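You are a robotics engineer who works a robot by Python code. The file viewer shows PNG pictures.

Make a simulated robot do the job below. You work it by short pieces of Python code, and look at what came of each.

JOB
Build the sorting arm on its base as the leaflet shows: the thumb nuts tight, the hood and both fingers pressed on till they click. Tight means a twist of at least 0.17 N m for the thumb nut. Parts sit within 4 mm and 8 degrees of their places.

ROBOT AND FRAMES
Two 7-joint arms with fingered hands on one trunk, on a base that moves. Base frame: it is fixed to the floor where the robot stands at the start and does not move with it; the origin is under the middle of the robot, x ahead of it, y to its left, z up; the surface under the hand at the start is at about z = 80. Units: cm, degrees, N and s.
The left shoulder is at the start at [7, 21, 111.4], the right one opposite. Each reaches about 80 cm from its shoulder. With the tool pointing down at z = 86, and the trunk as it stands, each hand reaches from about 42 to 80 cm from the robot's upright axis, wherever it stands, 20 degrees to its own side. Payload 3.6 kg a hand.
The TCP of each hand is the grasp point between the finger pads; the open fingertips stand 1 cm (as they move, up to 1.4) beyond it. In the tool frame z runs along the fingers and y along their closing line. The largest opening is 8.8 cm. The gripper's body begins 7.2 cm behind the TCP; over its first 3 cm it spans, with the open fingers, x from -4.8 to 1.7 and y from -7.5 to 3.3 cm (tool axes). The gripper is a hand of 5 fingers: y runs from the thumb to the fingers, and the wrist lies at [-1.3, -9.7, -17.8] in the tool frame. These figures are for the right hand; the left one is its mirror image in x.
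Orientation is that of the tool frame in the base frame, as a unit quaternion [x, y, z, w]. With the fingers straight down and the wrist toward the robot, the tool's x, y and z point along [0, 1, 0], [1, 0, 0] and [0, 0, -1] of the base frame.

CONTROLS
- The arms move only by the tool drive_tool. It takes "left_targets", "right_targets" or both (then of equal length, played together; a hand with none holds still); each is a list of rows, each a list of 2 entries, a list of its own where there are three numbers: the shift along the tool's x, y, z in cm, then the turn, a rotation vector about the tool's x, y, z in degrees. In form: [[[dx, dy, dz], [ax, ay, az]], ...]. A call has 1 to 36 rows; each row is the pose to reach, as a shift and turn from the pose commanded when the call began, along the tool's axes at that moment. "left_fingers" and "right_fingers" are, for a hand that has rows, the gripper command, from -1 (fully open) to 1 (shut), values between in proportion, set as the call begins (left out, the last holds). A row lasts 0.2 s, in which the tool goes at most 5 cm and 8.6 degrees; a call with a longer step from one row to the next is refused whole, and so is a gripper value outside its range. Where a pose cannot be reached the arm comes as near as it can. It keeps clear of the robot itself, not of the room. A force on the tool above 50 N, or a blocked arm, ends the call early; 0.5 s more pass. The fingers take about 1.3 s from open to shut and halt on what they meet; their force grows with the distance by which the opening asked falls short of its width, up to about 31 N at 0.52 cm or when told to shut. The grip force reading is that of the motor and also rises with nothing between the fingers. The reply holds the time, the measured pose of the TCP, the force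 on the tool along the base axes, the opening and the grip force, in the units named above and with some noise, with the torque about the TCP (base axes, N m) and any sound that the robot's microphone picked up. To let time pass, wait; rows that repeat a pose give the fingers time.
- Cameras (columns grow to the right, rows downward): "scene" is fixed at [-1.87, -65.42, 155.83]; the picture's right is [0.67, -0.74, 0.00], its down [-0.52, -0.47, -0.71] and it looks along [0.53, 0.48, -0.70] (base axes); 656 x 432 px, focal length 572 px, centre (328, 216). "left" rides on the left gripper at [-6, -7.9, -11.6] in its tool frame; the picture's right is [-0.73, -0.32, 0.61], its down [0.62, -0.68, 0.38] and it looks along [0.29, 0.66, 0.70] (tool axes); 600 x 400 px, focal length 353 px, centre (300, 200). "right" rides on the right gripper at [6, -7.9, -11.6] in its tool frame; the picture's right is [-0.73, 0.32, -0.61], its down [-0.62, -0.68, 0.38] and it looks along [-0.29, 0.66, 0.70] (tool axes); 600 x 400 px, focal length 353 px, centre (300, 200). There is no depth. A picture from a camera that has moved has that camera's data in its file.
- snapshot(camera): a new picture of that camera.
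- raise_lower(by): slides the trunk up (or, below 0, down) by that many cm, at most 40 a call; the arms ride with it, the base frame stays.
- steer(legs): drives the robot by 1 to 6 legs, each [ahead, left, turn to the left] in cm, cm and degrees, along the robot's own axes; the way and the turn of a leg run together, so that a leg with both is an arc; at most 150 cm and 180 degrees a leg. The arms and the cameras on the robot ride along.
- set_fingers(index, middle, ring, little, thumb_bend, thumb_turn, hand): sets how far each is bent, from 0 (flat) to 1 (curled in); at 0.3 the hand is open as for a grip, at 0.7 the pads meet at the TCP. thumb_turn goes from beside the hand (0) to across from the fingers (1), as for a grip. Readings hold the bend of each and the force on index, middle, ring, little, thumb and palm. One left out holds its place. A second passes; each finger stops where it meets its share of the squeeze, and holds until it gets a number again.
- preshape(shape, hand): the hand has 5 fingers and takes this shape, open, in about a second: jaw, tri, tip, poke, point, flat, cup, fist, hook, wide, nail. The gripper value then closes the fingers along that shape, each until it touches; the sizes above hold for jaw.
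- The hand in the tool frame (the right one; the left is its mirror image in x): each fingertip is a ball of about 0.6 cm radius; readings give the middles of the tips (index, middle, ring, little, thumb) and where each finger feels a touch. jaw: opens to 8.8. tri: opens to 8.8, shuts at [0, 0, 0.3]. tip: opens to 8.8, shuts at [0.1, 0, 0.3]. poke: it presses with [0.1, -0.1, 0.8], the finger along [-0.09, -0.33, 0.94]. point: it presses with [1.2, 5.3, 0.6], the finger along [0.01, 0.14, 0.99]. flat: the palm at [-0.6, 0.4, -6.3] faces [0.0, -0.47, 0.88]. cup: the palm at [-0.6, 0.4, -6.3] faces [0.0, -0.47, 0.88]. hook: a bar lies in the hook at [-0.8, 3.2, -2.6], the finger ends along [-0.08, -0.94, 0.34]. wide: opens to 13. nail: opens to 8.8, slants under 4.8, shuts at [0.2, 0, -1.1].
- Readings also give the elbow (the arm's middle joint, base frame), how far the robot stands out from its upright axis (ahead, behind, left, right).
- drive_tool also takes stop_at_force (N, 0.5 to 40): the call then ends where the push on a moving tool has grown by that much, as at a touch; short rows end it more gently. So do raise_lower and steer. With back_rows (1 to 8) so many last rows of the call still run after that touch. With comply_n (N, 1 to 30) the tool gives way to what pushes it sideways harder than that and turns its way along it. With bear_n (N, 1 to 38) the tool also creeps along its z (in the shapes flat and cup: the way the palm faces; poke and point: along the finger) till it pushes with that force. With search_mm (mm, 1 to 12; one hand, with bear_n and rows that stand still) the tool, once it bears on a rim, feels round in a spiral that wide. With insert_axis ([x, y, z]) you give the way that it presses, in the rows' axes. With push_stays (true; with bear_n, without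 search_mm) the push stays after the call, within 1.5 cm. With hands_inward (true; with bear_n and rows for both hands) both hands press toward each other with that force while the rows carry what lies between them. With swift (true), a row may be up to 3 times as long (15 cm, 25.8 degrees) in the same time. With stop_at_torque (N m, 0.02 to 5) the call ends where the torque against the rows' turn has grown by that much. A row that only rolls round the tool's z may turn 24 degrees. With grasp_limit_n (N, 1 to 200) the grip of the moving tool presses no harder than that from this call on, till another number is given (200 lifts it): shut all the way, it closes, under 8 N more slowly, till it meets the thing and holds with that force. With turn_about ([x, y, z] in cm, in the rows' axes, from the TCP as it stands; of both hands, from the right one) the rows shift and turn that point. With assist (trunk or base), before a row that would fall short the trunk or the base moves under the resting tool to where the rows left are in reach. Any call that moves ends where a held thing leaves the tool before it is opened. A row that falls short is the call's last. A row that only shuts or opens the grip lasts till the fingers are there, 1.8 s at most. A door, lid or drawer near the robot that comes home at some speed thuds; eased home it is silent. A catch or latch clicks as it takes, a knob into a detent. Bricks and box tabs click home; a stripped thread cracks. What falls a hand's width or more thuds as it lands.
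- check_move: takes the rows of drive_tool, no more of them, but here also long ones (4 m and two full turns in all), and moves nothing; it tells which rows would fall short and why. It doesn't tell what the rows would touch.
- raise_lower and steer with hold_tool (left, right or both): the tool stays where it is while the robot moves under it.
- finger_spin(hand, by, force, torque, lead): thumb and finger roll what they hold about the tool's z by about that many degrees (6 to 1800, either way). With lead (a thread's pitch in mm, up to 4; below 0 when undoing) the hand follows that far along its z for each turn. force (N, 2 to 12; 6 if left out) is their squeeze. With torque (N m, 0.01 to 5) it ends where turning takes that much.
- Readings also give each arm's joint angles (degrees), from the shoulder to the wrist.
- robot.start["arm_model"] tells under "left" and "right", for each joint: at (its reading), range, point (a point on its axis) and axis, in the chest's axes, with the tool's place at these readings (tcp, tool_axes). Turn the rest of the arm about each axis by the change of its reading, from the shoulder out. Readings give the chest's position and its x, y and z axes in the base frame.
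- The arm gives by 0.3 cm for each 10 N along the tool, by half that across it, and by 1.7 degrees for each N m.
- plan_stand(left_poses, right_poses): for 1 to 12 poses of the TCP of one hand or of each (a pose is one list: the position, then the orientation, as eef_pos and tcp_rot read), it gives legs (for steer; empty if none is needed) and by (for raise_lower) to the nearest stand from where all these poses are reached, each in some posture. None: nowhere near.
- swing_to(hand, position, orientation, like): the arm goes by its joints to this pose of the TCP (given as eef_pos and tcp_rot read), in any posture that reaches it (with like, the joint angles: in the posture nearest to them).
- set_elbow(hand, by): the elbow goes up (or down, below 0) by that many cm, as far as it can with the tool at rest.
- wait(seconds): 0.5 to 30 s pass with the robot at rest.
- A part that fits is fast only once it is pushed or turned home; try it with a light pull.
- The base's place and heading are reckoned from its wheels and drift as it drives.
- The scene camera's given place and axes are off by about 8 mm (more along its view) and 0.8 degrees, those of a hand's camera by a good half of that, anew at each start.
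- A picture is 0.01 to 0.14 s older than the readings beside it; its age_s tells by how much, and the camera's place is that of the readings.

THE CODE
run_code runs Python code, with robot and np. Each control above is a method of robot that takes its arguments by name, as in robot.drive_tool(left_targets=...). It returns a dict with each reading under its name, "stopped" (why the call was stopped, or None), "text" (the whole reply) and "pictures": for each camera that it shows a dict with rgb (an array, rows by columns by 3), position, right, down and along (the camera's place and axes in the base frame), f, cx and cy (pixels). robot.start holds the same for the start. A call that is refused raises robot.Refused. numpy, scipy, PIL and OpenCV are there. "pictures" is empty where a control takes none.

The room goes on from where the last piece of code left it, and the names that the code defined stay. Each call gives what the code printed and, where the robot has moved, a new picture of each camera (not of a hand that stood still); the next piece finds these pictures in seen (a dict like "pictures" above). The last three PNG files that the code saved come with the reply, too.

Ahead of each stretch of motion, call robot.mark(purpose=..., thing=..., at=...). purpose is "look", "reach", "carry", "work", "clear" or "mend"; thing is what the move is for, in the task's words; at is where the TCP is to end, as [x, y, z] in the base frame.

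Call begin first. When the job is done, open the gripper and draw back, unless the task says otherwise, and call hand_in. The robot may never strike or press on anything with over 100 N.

Request:
begin()

```text
The code runs in /workdir/runs/start0.
time: 0.0
left_eef_pos: [50.33, -10.12, 113.47]
left_tcp_rot: [0.707, 0.707, 0.0, -0.002]
left_force: [0.3, 0.7, 0.1]
left_torque: [0.03, 0.03, -0.04]
left_gripper_width: 8.8
left_gripper_force: 0.1
left_shape: jaw
left_bend: [0.3, 0.3, 0.3, 0.3, 0.3, 0.97]
left_finger forces: [0.0, 0.0, 0.0, 0.2, 0.0, 0.0]
left_fingertips: [[-0.51, 4.89, 0.21], [0.94, 4.98, 0.28], [2.26, 4.96, 0.05], [3.61, 4.83, -1.68], [0.03, -4.99, 0.08]]
left_joint angles: [128.5, 1.8, -99.5, 82.1, -87.3, 80.8, -100.0]
left_elbow: [31.41, 19.06, 130.16]
right_eef_pos: [38.89, -43.59, 108.15]
right_tcp_rot: [0.707, 0.707, 0.001, -0.001]
right_force: [0.3, -0.5, -0.4]
right_torque: [0.02, 0.03, 0.03]
right_gripper_width: 8.74
right_gripper_force: 0.0
right_shape: jaw
right_bend: [0.3, 0.3, 0.3, 0.3, 0.3, 0.97]
right_finger forces: [0.0, 0.0, 0.0, 0.0, 0.0, 0.1]
right_fingertips: [[0.51, 4.84, 0.25], [-0.94, 5.02, 0.3], [-2.29, 5.04, 0.01], [-3.57, 4.77, -1.65], [-0.05, -5.04, 0.08]]
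right_joint angles: [39.5, 119.7, -28.1, 118.9, 107.9, -55.7, 15.1]
right_elbow: [0.22, -48.27, 123.8]
trunk travel left (down, up): [-65.0, 29.0]
robot x, y, heading: [-0.19, -0.03, -0.2]
stands out: [56.7, 26.7, 26.7, 55.6]
chest position: [0.18, -0.2, 111.47]
chest axes: [[1.0, 0.0, -0.0019], [0.0, 1.0, 0.0018], [0.0019, -0.0018, 1.0]]
at 0 s; pictures: scene, right, left
```

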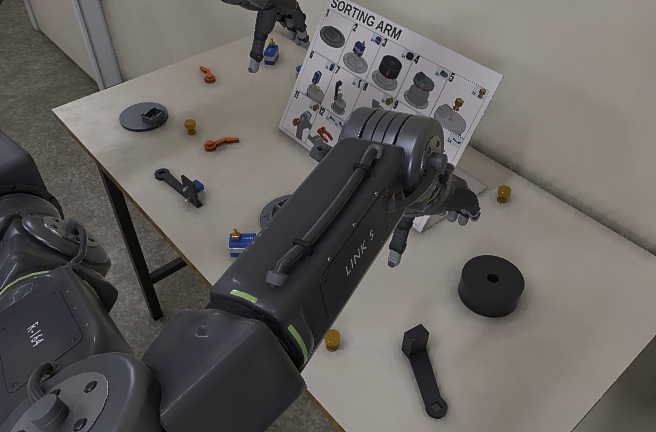

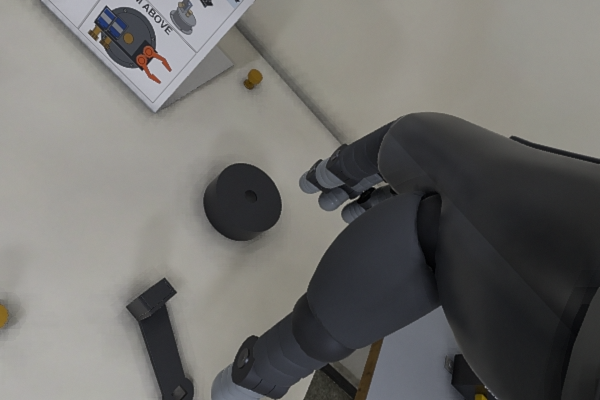

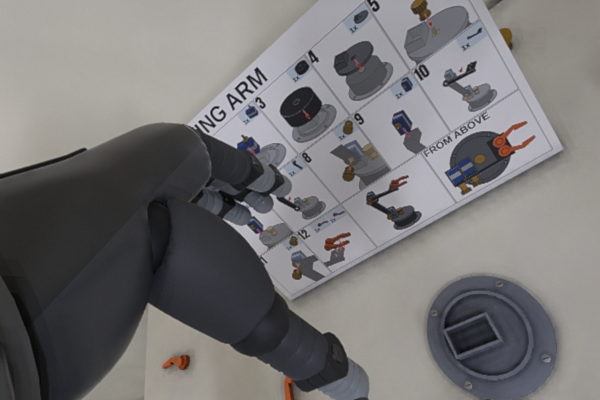

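```python
from PIL import Image
import cv2, os
print(os.getcwd(), os.listdir('.'))
P=robot.start['pictures']
for k,v in P.items():
    print(k,{a:(b if a!='rgb' else b.shape) for a,b in v.items()})
def crop(p,box,s,name):
    im=Image.fromarray(p['rgb'].astype(np.uint8)).crop(box)
    im=im.resize((int(im.width*s),int(im.height*s)),Image.LANCZOS); im.save(name); return im
crop(P['scene'],(270,0,520,180),5,'a.png')
crop(P['left'],(170,0,580,310),3.2,'b.png')
crop(P['scene'],(90,20,350,280),4.5,'c.png')
print(robot.start.keys())
print(robot.start['arm_model'])
```

```text
/workdir/runs/start0 ['now.json', '.link', '.new', '.mark', '.shown', 'printed.txt', 'pics']
scene {'position': array([ -1.87, -65.42, 155.83]), 'right': array([ 0.6674, -0.7447,  0.    ]), 'down': array([-0.5217, -0.4676, -0.7136]), 'along': array([ 0.5314,  0.4762, -0.7006]), 'f': 571.5, 'cx': 328.0, 'cy': 216.0, 'age_s': 0.069, 'rgb': (432, 656, 3)}
right {'position': array([ 31.01, -37.55, 119.86]), 'right': array([ 0.3235, -0.7263,  0.6065]), 'down': array([-0.6805, -0.624 , -0.3842]), 'along': array([ 0.6575, -0.2884, -0.6962]), 'f': 352.9, 'cx': 300.0, 'cy': 200.0, 'age_s': 0.029, 'rgb': (400, 600, 3)}
left {'position': array([ 42.47, -16.08, 125.09]), 'right': array([-0.3224, -0.7265, -0.6068]), 'down': array([-0.6824,  0.6226, -0.3829]), 'along': array([ 0.656 ,  0.2907, -0.6965]), 'f': 352.9, 'cx': 300.0, 'cy': 200.0, 'age_s': 0.021, 'rgb': (400, 600, 3)}
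dict_keys(['stopped', 'text', 'time', 'left_eef_pos', 'left_tcp_rot', 'left_force', 'left_torque', 'left_gripper_width', 'left_gripper_force', 'left_shape', 'left_bend', 'left_finger forces', 'left_fingertips', 'left_joint angles', 'left_elbow', 'right_eef_pos', 'right_tcp_rot', 'right_force', 'right_torque', 'right_gripper_width', 'right_gripper_force', 'right_shape', 'right_bend', 'right_finger forces', 'right_fingertips', 'right_joint angles', 'right_elbow', 'trunk travel left (down, up)', 'robot x, y, heading', 'stands out', 'chest position', 'chest axes', 'pictures', 'arm_model'])
{'left': {'at': [128.46, 1.81, -99.49, 82.1, -87.26, 80.8, -100.02], 'range': [[-66.0, 170.0], [-23.0, 147.0], [-147.0, 147.0], [2.0, 144.0], [-164.0, 164.0], [-81.0, 81.0], [-172.0, 172.0]], 'point': [[6.79, 14.44, 0.0], [6.79, 21.23, -0.01], [13.98, 21.53, 5.72], [31.13, 19.37, 18.79], [35.51, 10.8, 20.43], [40.13, -8.46, 20.02], [43.45, -8.47, 15.63]], 'axis': [[0.0, -1.0, 0.0018], [-0.6235, 0.0014, 0.7819], [-0.7815, -0.0327, -0.6231], [0.6109, 0.1634, -0.7747], [-0.2334, 0.9722, 0.021], [0.7849, 0.1756, 0.5943], [-0.604, 0.0022, 0.797]], 'slides': [False, False, False, False, False, False, False], 'tcp': [49.87, -9.77, 2.26], 'tool_axes': [[0.0, 1.0, -0.0028], [1.0, 0.0, 0.0027], [0.0027, -0.0028, -1.0]]}, 'right': {'at': [39.51, 119.68, -28.11, 118.88, 107.87, -55.69, 15.11], 'range': [[-66.0, 170.0], [-23.0, 147.0], [-147.0, 147.0], [2.0, 144.0], [-164.0, 164.0], [-81.0, 81.0], [-172.0, 172.0]], 'point': [[6.79, -14.03, 0.05], [6.79, -20.82, 0.07], [3.88, -28.81, 3.59], [-0.16, -48.13, 12.54], [9.45, -48.67, 14.16], [28.78, -44.4, 14.79], [32.1, -44.41, 10.4]], 'axis': [[0.0, -1.0, 0.0018], [-0.7703, -0.0012, -0.6377], [-0.3157, -0.8681, 0.383], [-0.1258, 0.4384, 0.8899], [0.976, 0.2154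, 0.0318], [0.2078, -0.965, 0.1599], [0.604, -0.002, -0.797]], 'slides': [False, False, False, False, False, False, False], 'tcp': [38.52, -43.18, -2.97], 'tool_axes': [[0.0, 1.0, -0.0025], [1.0, 0.0, 0.0028], [0.0028, -0.0025, -1.0]]}}
at 0 s; pictures: a.png, b.png, c.png
```

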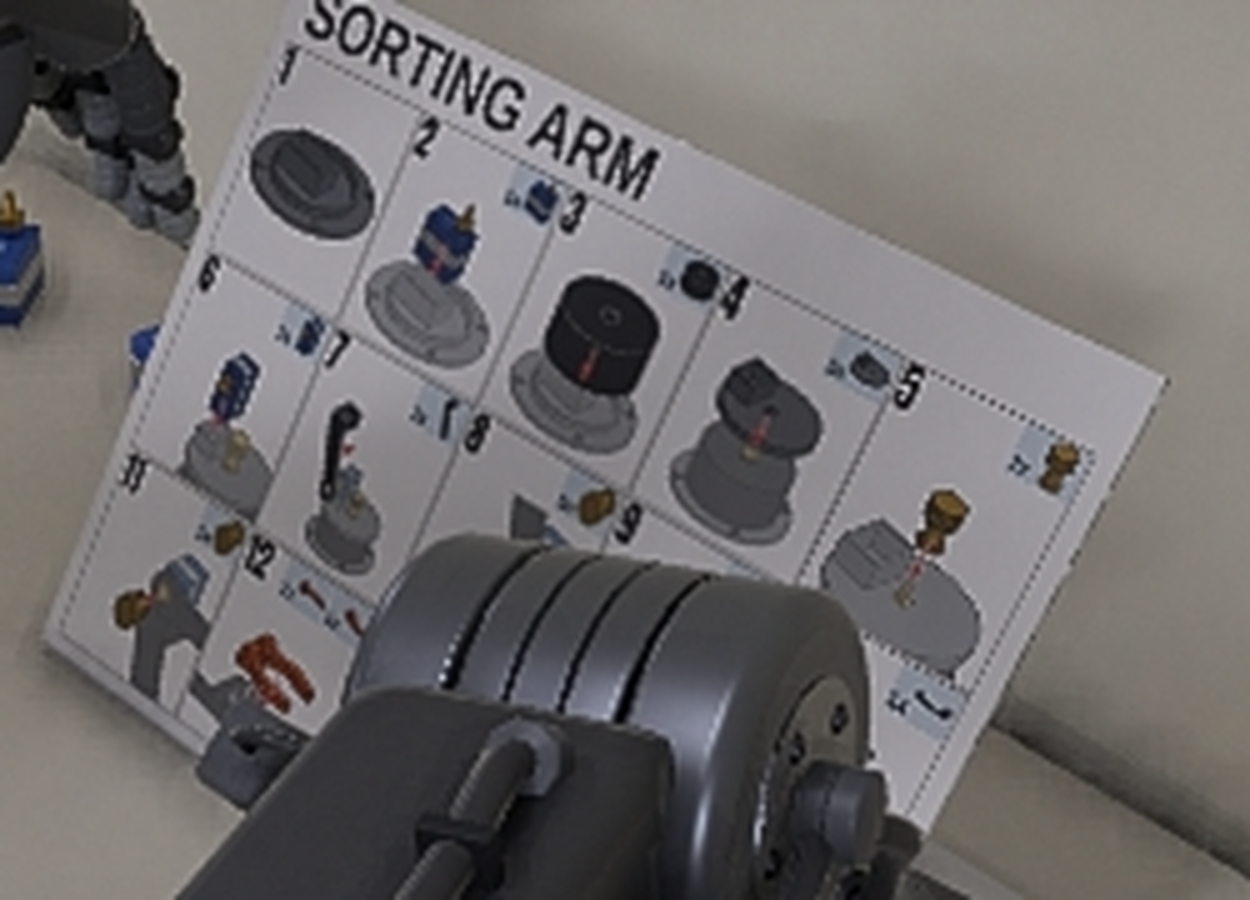

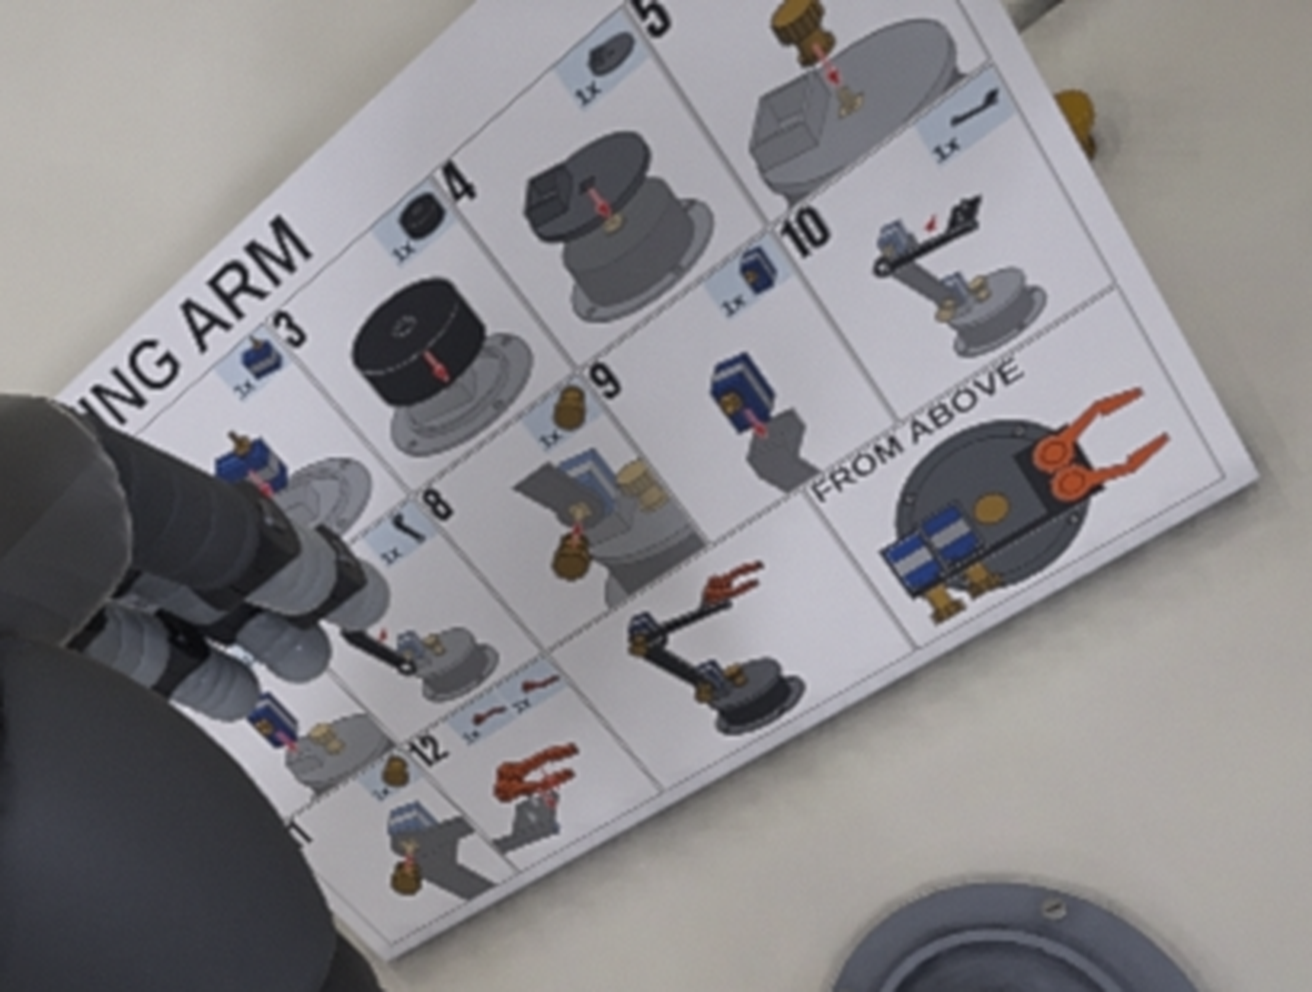

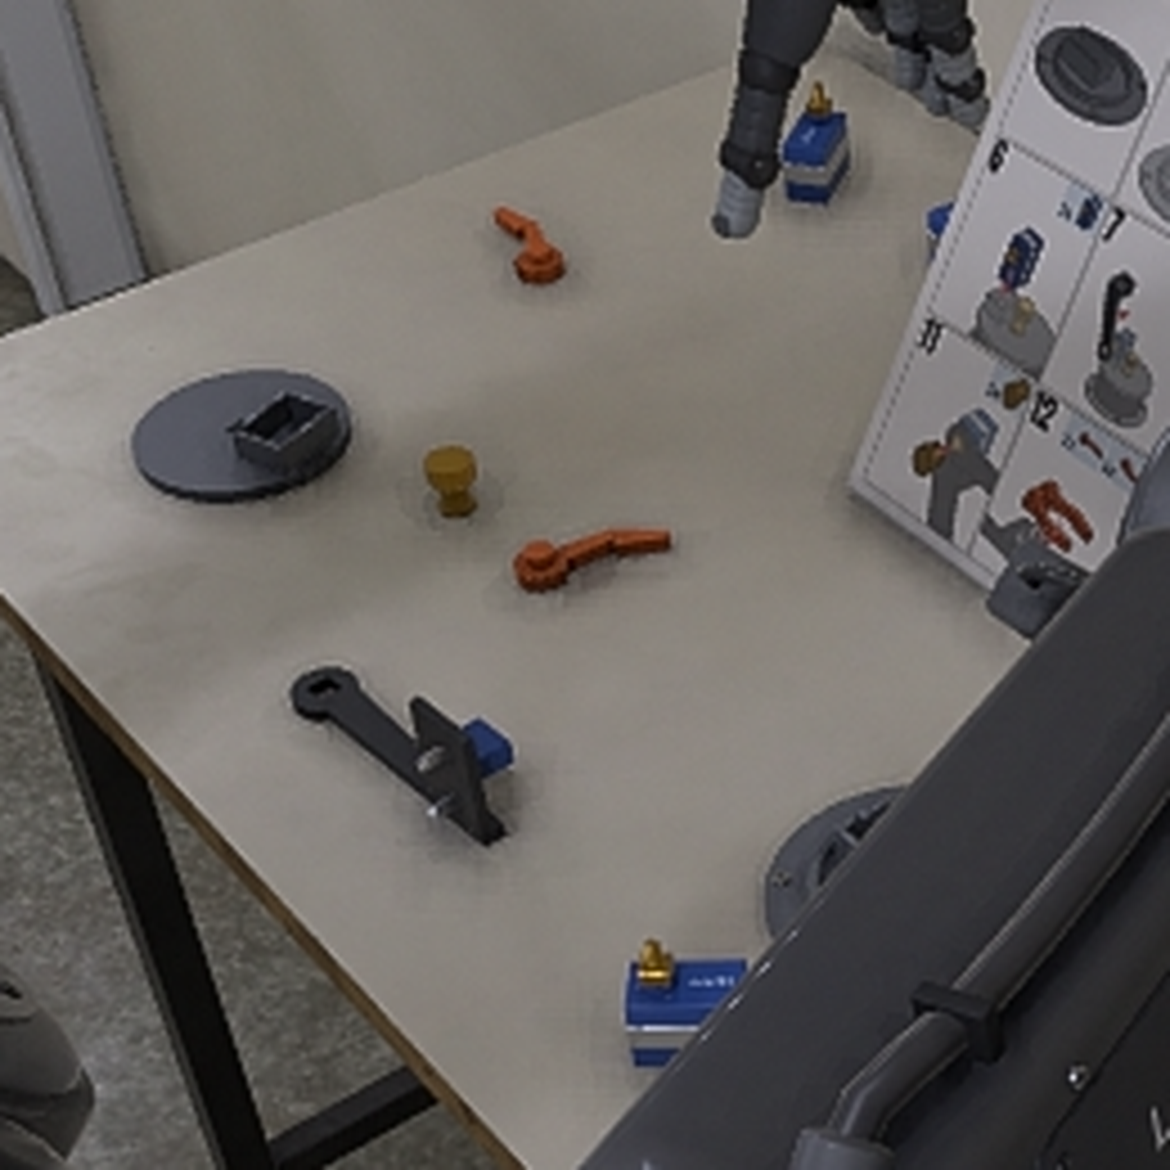

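```python
from scipy.spatial.transform import Rotation as Rot
def snap(cam,n=1):
    ims=[]
    for i in range(n):
        r=robot.snapshot(camera=cam)
        p=r['pictures'][cam]; ims.append(p['rgb'].astype(float))
    p=dict(p); p['rgb']=np.mean(ims,0); p['r']=r
    return p
def ray(p,u,v):
    d=np.array(p['along'])+np.array(p['right'])*(u-p['cx'])/p['f']+np.array(p['down'])*(v-p['cy'])/p['f']
    return d/np.linalg.norm(d)
def onz(p,u,v,z):
    d=ray(p,u,v); o=np.array(p['position']); return o+d*(z-o[2])/d[2]
def proj(p,X):
    X=np.array(X,float)-p['position']
    z=X@p['along']
    return np.stack([p['cx']+p['f']*(X@p['right'])/z,p['cy']+p['f']*(X@p['down'])/z],-1)
def tri(obs):
    A=np.zeros((3,3));b=np.zeros(3)
    for p,u,v in obs:
        d=ray(p,u,v);M=np.eye(3)-np.outer(d,d);A+=M;b+=M@p['position']
    X=np.linalg.solve(A,b)
    return X,[np.round(proj(p,X)-[u,v],1) for p,u,v in obs]
def crop(p,box,s,name,gain=1.0,gamma=1.0,grid=0):
    a=np.clip(255*(np.clip(p['rgb']*gain,0,255)/255.)**gamma,0,255).astype(np.uint8)
    im=Image.fromarray(a).crop(box)
    im=im.resize((int(im.width*s),int(im.height*s)),Image.BICUBIC)
    if grid:
        from PIL import ImageDraw
        d=ImageDraw.Draw(im)
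        for u in range((box[0]//grid+1)*grid,box[2],grid):
            x=(u-box[0]+.5)*s; d.line([(x,0),(x,8)],fill=(255,255,0)); d.text((x+2,8),str(u),fill=(255,255,0))
            for v in range((box[1]//grid+1)*grid,box[3],grid):
                y=(v-box[1]+.5)*s; d.line([(x-2,y),(x+2,y)],fill=(0,255,0)); d.line([(x,y-2),(x,y+2)],fill=(0,255,0))
        for v in range((box[1]//grid+1)*grid,box[3],grid):
            y=(v-box[1]+.5)*s; d.line([(0,y),(8,y)],fill=(255,255,0)); d.text((10,y-5),str(v),fill=(255,255,0))
    if name: im.save(name)
    return im
S0=snap('scene',8); L0=snap('left',8); R0=snap('right',8)
print(S0['r']['time'],R0['r']['time'])
crop(L0,(330,0,580,240),5.5,'a.png',gamma=0.8)
crop(L0,(200,90,450,310),5.5,'b.png',gamma=0.8)
crop(R0,(0,0,330,400),3,'c.png',gamma=0.7)
```

```text
Traceback (most recent call last):
  File "code2", line 41, in <module>
    print(S0['r']['time'],R0['r']['time'])
          ~~~~~~~^^^^^^^^
KeyError: 'time'
at 0 s; pictures: none, as the robot has not moved
```

```python
print(S0['r'].keys(), S0['r']['text'])
crop(L0,(330,0,580,240),5.5,'a.png',gamma=0.8)
crop(L0,(200,90,450,310),5.5,'b.png',gamma=0.8)
crop(R0,(0,0,330,400),3,'c.png',gamma=0.7)
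```

```text
dict_keys(['stopped', 'text', 'taken', 'pictures']) taken
at 0 s; pictures: a.png, b.png, c.png
```

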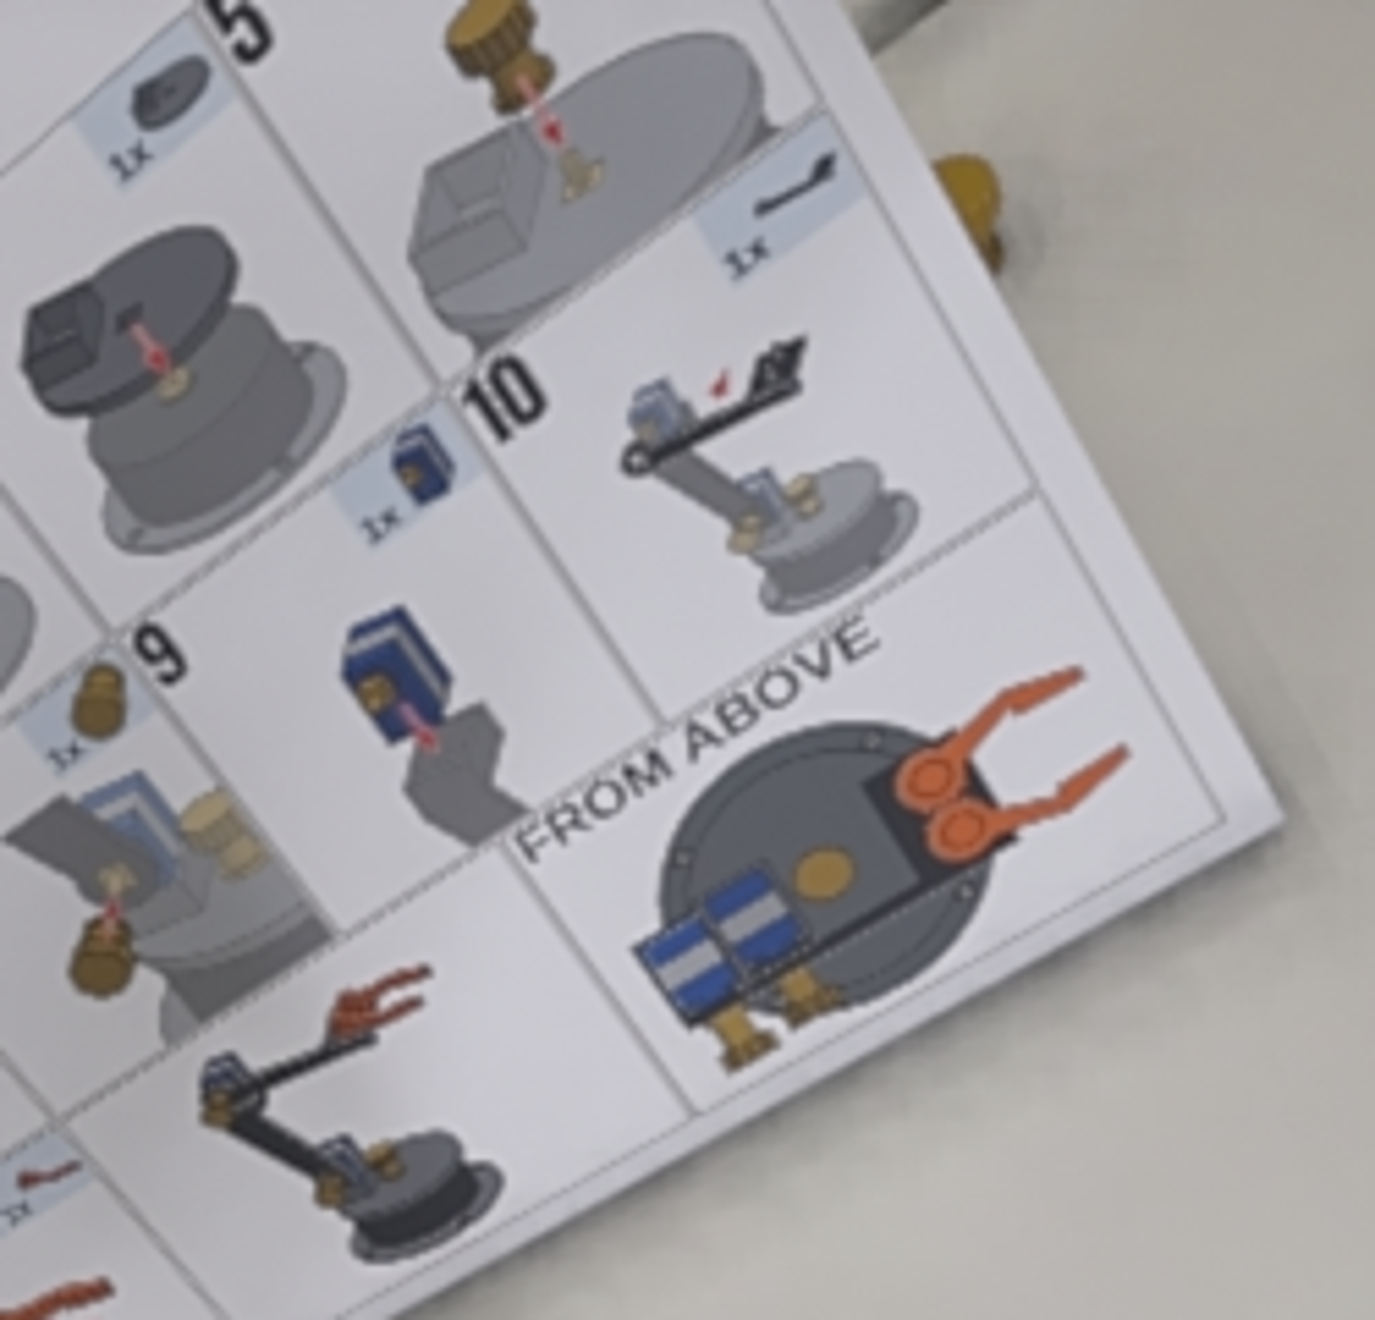

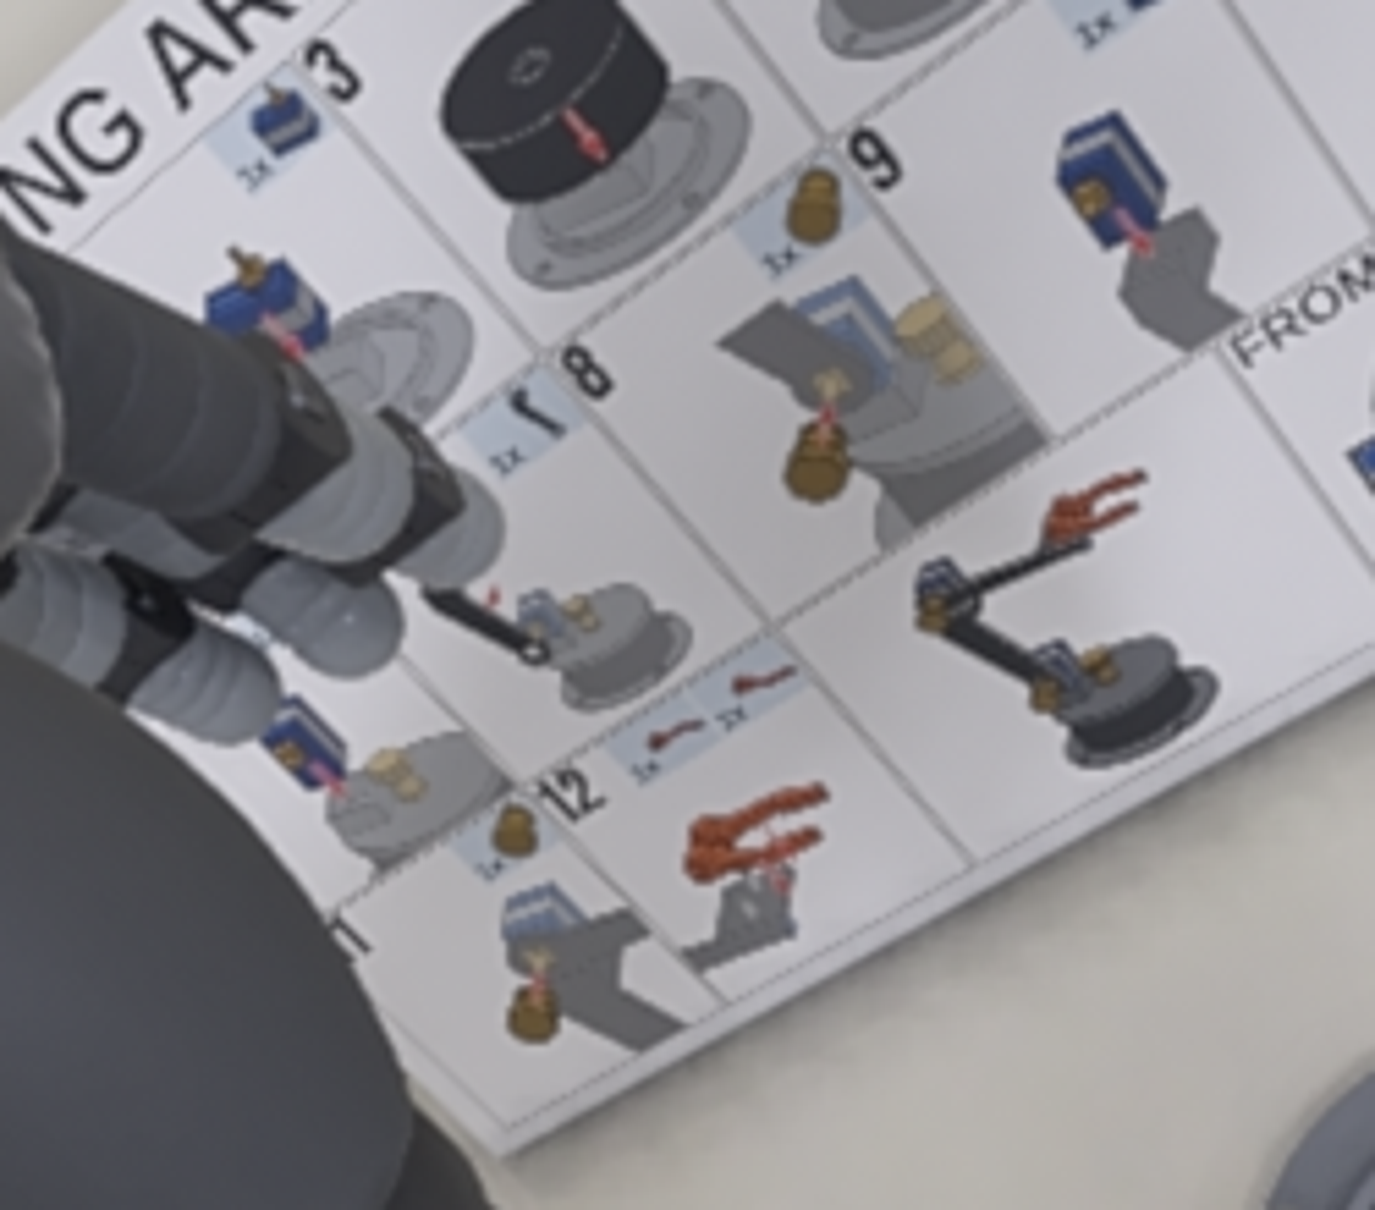

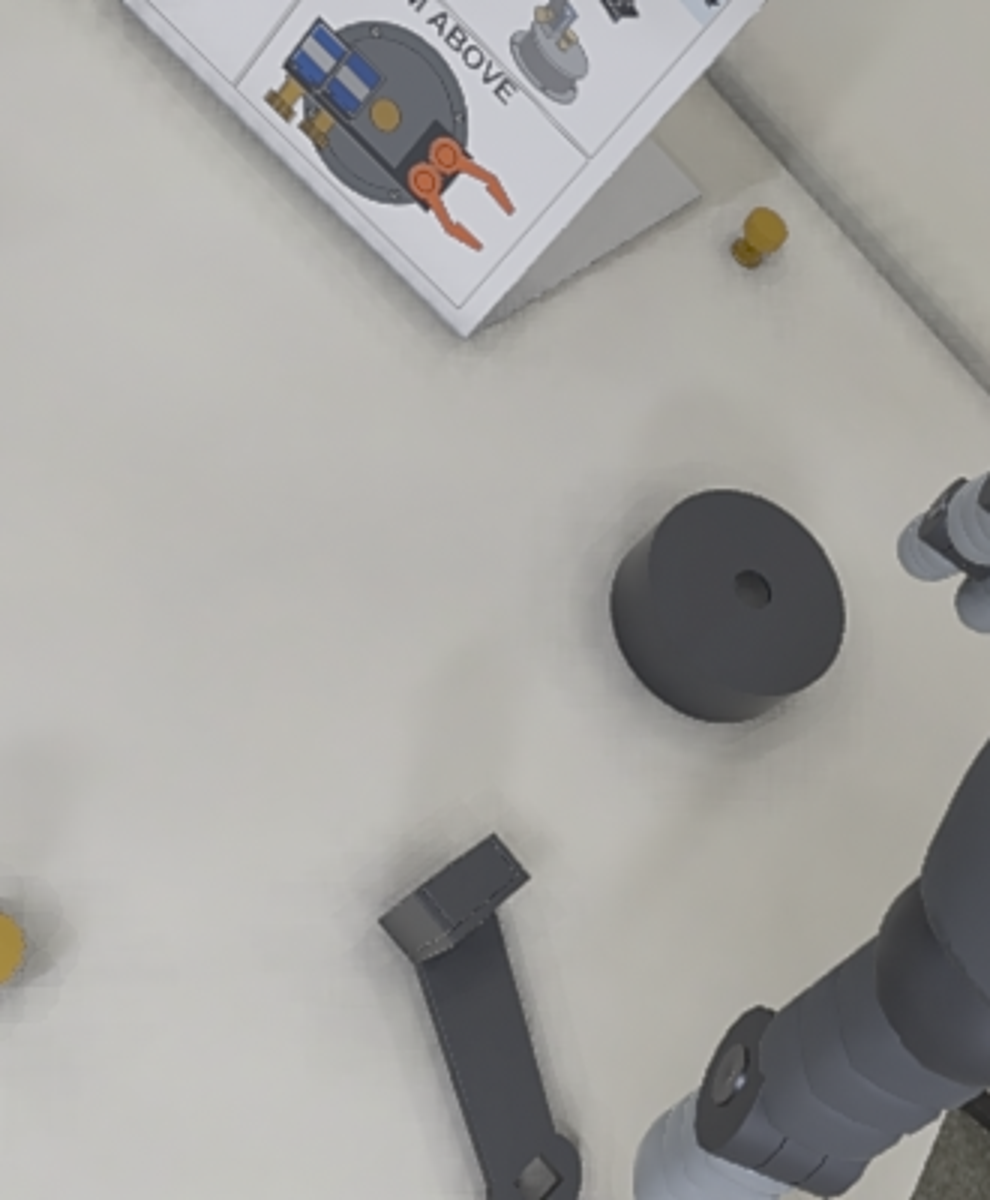

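```python
g=np.array([[4,1],[3,1],[5,3],[5,2],[5,1],[0,3],[2,2]],float)
uv=np.array([[410,70],[350.4,115.5],[552.2,149.1],[518.2,89.5],[479.5,18.7],[292.2,294.9],[340,203.6]])-0.5
H,_=cv2.findHomography(g,uv)
K=np.array([[L0['f'],0,300],[0,L0['f'],200],[0,0,1]])
M=np.linalg.inv(K)@H
print('aspect h/w',np.linalg.norm(M[:,1])/np.linalg.norm(M[:,0]), M[:,0]@M[:,1]/np.linalg.norm(M[:,0])/np.linalg.norm(M[:,1]))
asp=np.linalg.norm(M[:,1])/np.linalg.norm(M[:,0])
def rect(p,H,x0,y0,x1,y1,s,name,gamma=.8):
    A=np.array([[1/s,0,x0],[0,1/(s*asp),y0],[0,0,1]])
    im=cv2.warpPerspective(p['rgb'].astype(np.float32),H@A,(int((x1-x0)*s),int((y1-y0)*s*asp)),flags=cv2.INTER_CUBIC|cv2.WARP_INVERSE_MAP)
    Image.fromarray((255*(np.clip(im,0,255)/255)**gamma).astype(np.uint8)).save(name)
rect(L0,H,-.1,-.1,5.1,3.1,300,'a.png')
rect(L0,H,2,1,5.05,3.05,480,'b.png')
print(tri([(L0,563.1,149.5),(R0,155,112.3)]))
print(tri([(L0,291.8,300.5),(S0,279.6,128)]))
print('hood',tri([(R0,251,196.5),(S0,492,277)]))
print('nut far',tri([(R0,255,76.5),(S0,504,189),(L0,505,34)]))
for n,(u,v) in dict(turn=(144,117),nutL=(191,133),f1=(209,79),f2=(210,147),fore=(162,175),serv1=(271,61),serv2=(240,253),nut2=(333,347),upper=(436,409),edge1=(52,110),edge2=(345,430)).items():
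    print(n,onz(S0,u,v,80).round(1))
print('base',onz(L0,490,338,80.5))
crop(S0,(0,0,656,432),2,'c.png',gamma=.8)
```

```text
aspect h/w 1.109240623708055 0.009858638102417992
(array([ 63.36032727, -29.91692908,  80.36031222]), [array([0.1, 0.9]), array([ 0.8, -0.2])])
(array([67.41005469, 10.26546512, 82.47261301]), [array([-0.5,  2.7]), array([ 1.8, -0.2])])
hood (array([ 59.43101199, -45.86251361,  84.34659806]), [array([ 0.4, -0.4]), array([-0.3,  0.4])])
nut far (array([ 80.30621728, -36.32550878,  83.43074988]), [array([ 1.8, -1.3]), array([-0.8,  1.6]), array([-0.5,  0.6])])
turn [51.6 39.3 80. ]
nutL [54.9 26.4 80. ]
f1 [72.2 41.  80. ]
f2 [54.5 19.3 80. ]
fore [41.9 19.4 80. ]
serv1 [88.8 35.9 80. ]
serv2 [38.2 -8.5 80. ]
nut2 [ 34.8 -33.6  80. ]
upper [ 36.9 -51.1  80. ]
edge1 [38.9 57.7 80. ]
edge2 [ 26.  -43.6  80. ]
base [ 50.66514735 -10.64295765  80.5       ]
at 0 s; pictures: a.png, b.png, c.png
```

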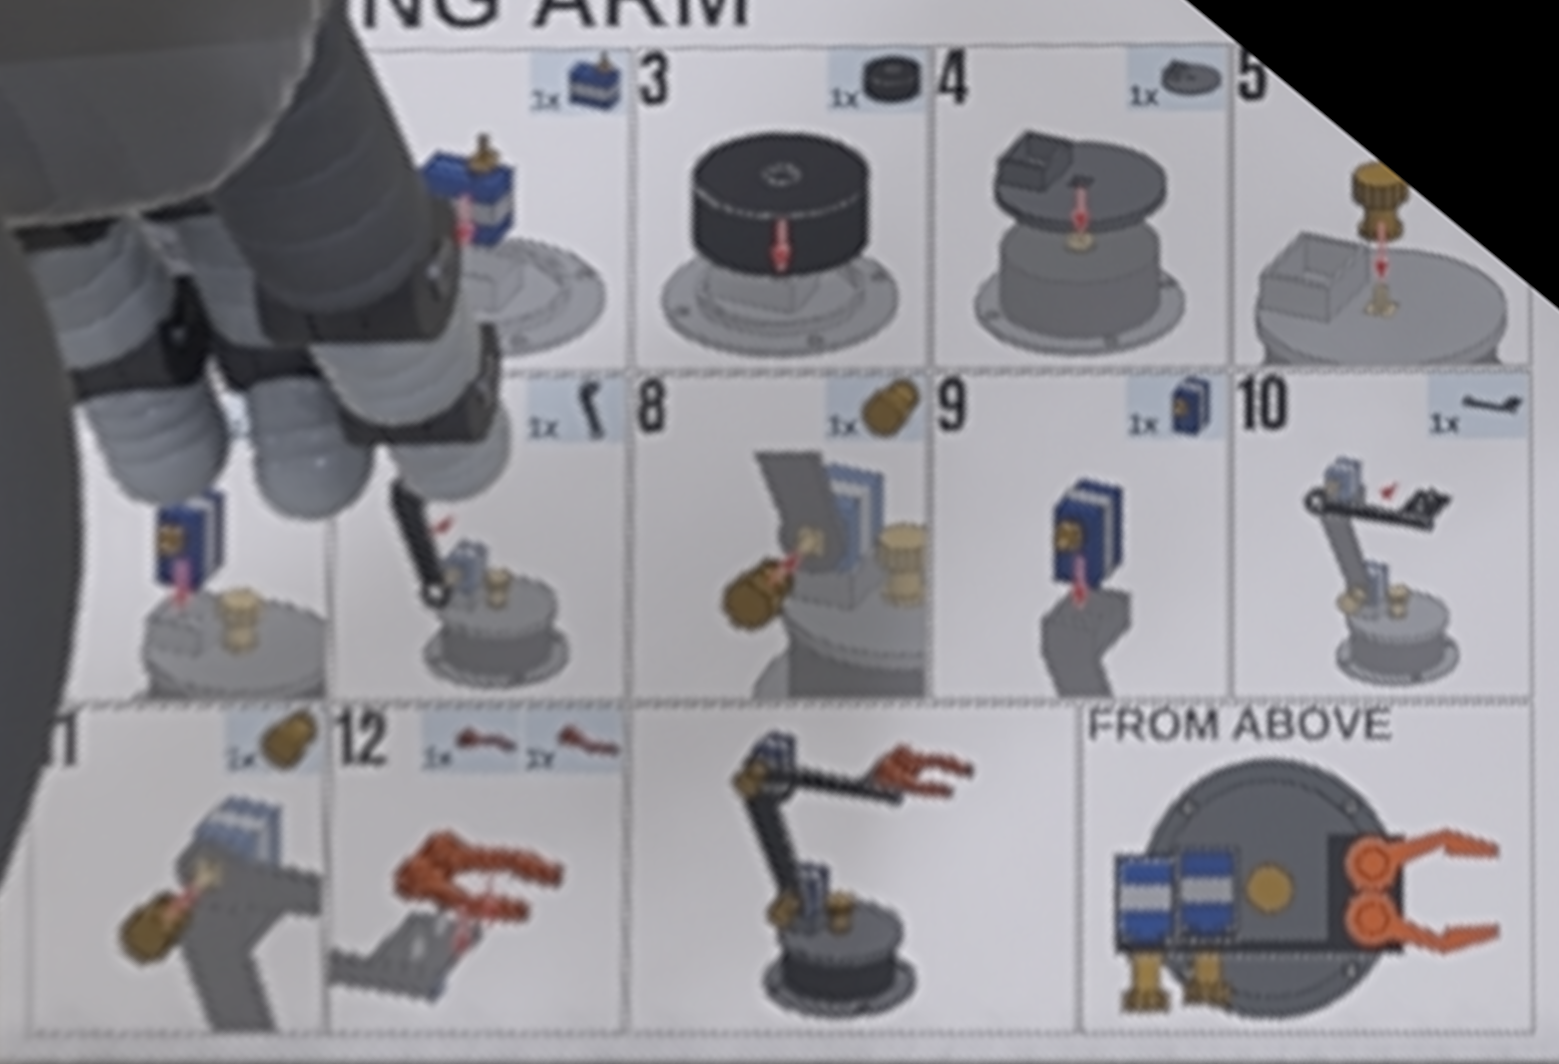

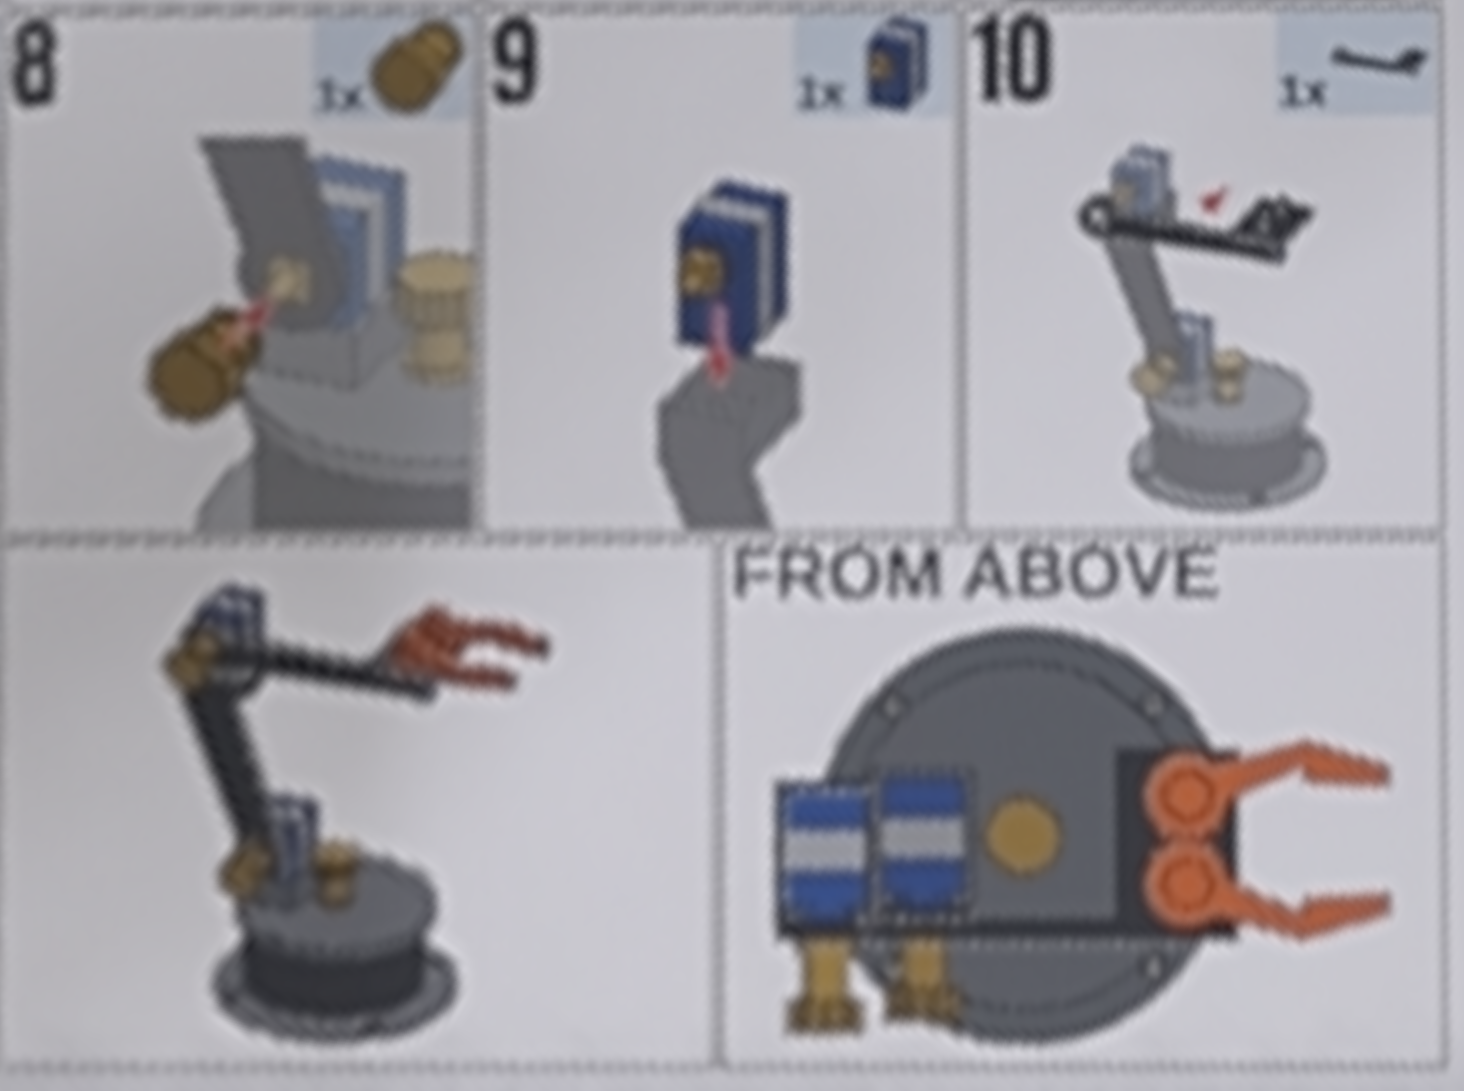

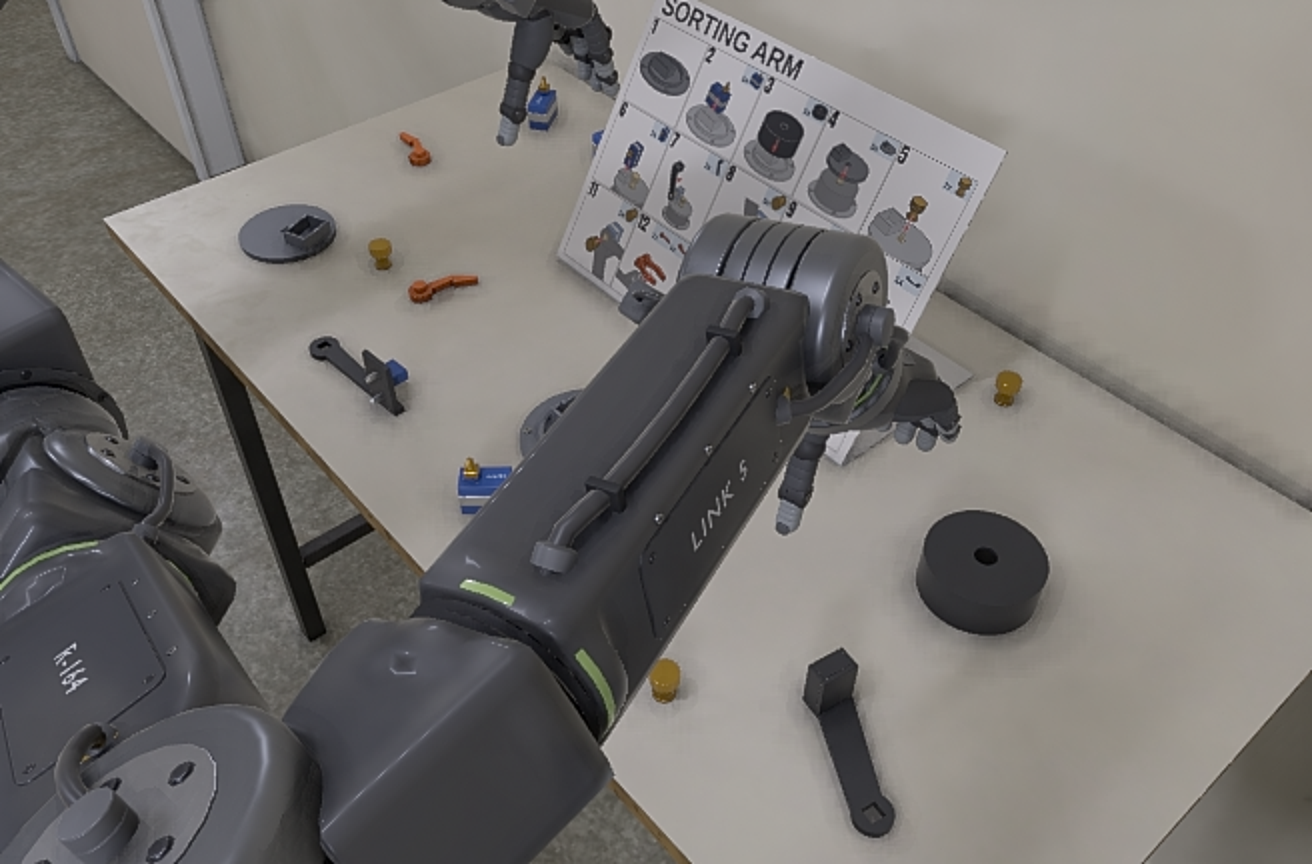

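```python
from PIL import ImageDraw
def ortho(p,x0,x1,y0,y1,z,s,name,gamma=.7,step=1,lab=None):
    # image up=+x, left=+y
    W=int((y1-y0)*s);Hh=int((x1-x0)*s)
    yy,xx=np.meshgrid(y1-(np.arange(W)+.5)/s,x1-(np.arange(Hh)+.5)/s)
    uv=proj(p,np.stack([xx,yy,np.full_like(xx,z)],-1))
    im=cv2.remap(p['rgb'].astype(np.float32),(uv[...,0]-.5).astype(np.float32),(uv[...,1]-.5).astype(np.float32),cv2.INTER_CUBIC)
    im=Image.fromarray((255*(np.clip(im,0,255)/255)**gamma).astype(np.uint8))
    d=ImageDraw.Draw(im)
    for x in np.arange(np.ceil(x0/step)*step,x1,step):
        d.text((2,(x1-x)*s-5),'%g'%x,fill=(255,255,0))
        for y in np.arange(np.ceil(y0/step)*step,y1,step):
            a,b=(y1-y)*s,(x1-x)*s
            d.line([(a-2,b),(a+2,b)],fill=(0,255,0)); d.line([(a,b-2),(a,b+2)],fill=(0,255,0))
    for y in np.arange(np.ceil(y0/step)*step,y1,step):
        d.text(((y1-y)*s-8,2),'%g'%y,fill=(255,255,0))
    if name: im.save(name)
    return im
ortho(S0,20,100,-70,62,80,11,'a.png',step=5)
ortho(L0,42,59,-19,-2,81,60,'b.png')
crop(S0,(215,185,305,275),11,'c.png',gamma=.7,grid=10)
```

```text
at 0 s; pictures: a.png, b.png, c.png
```

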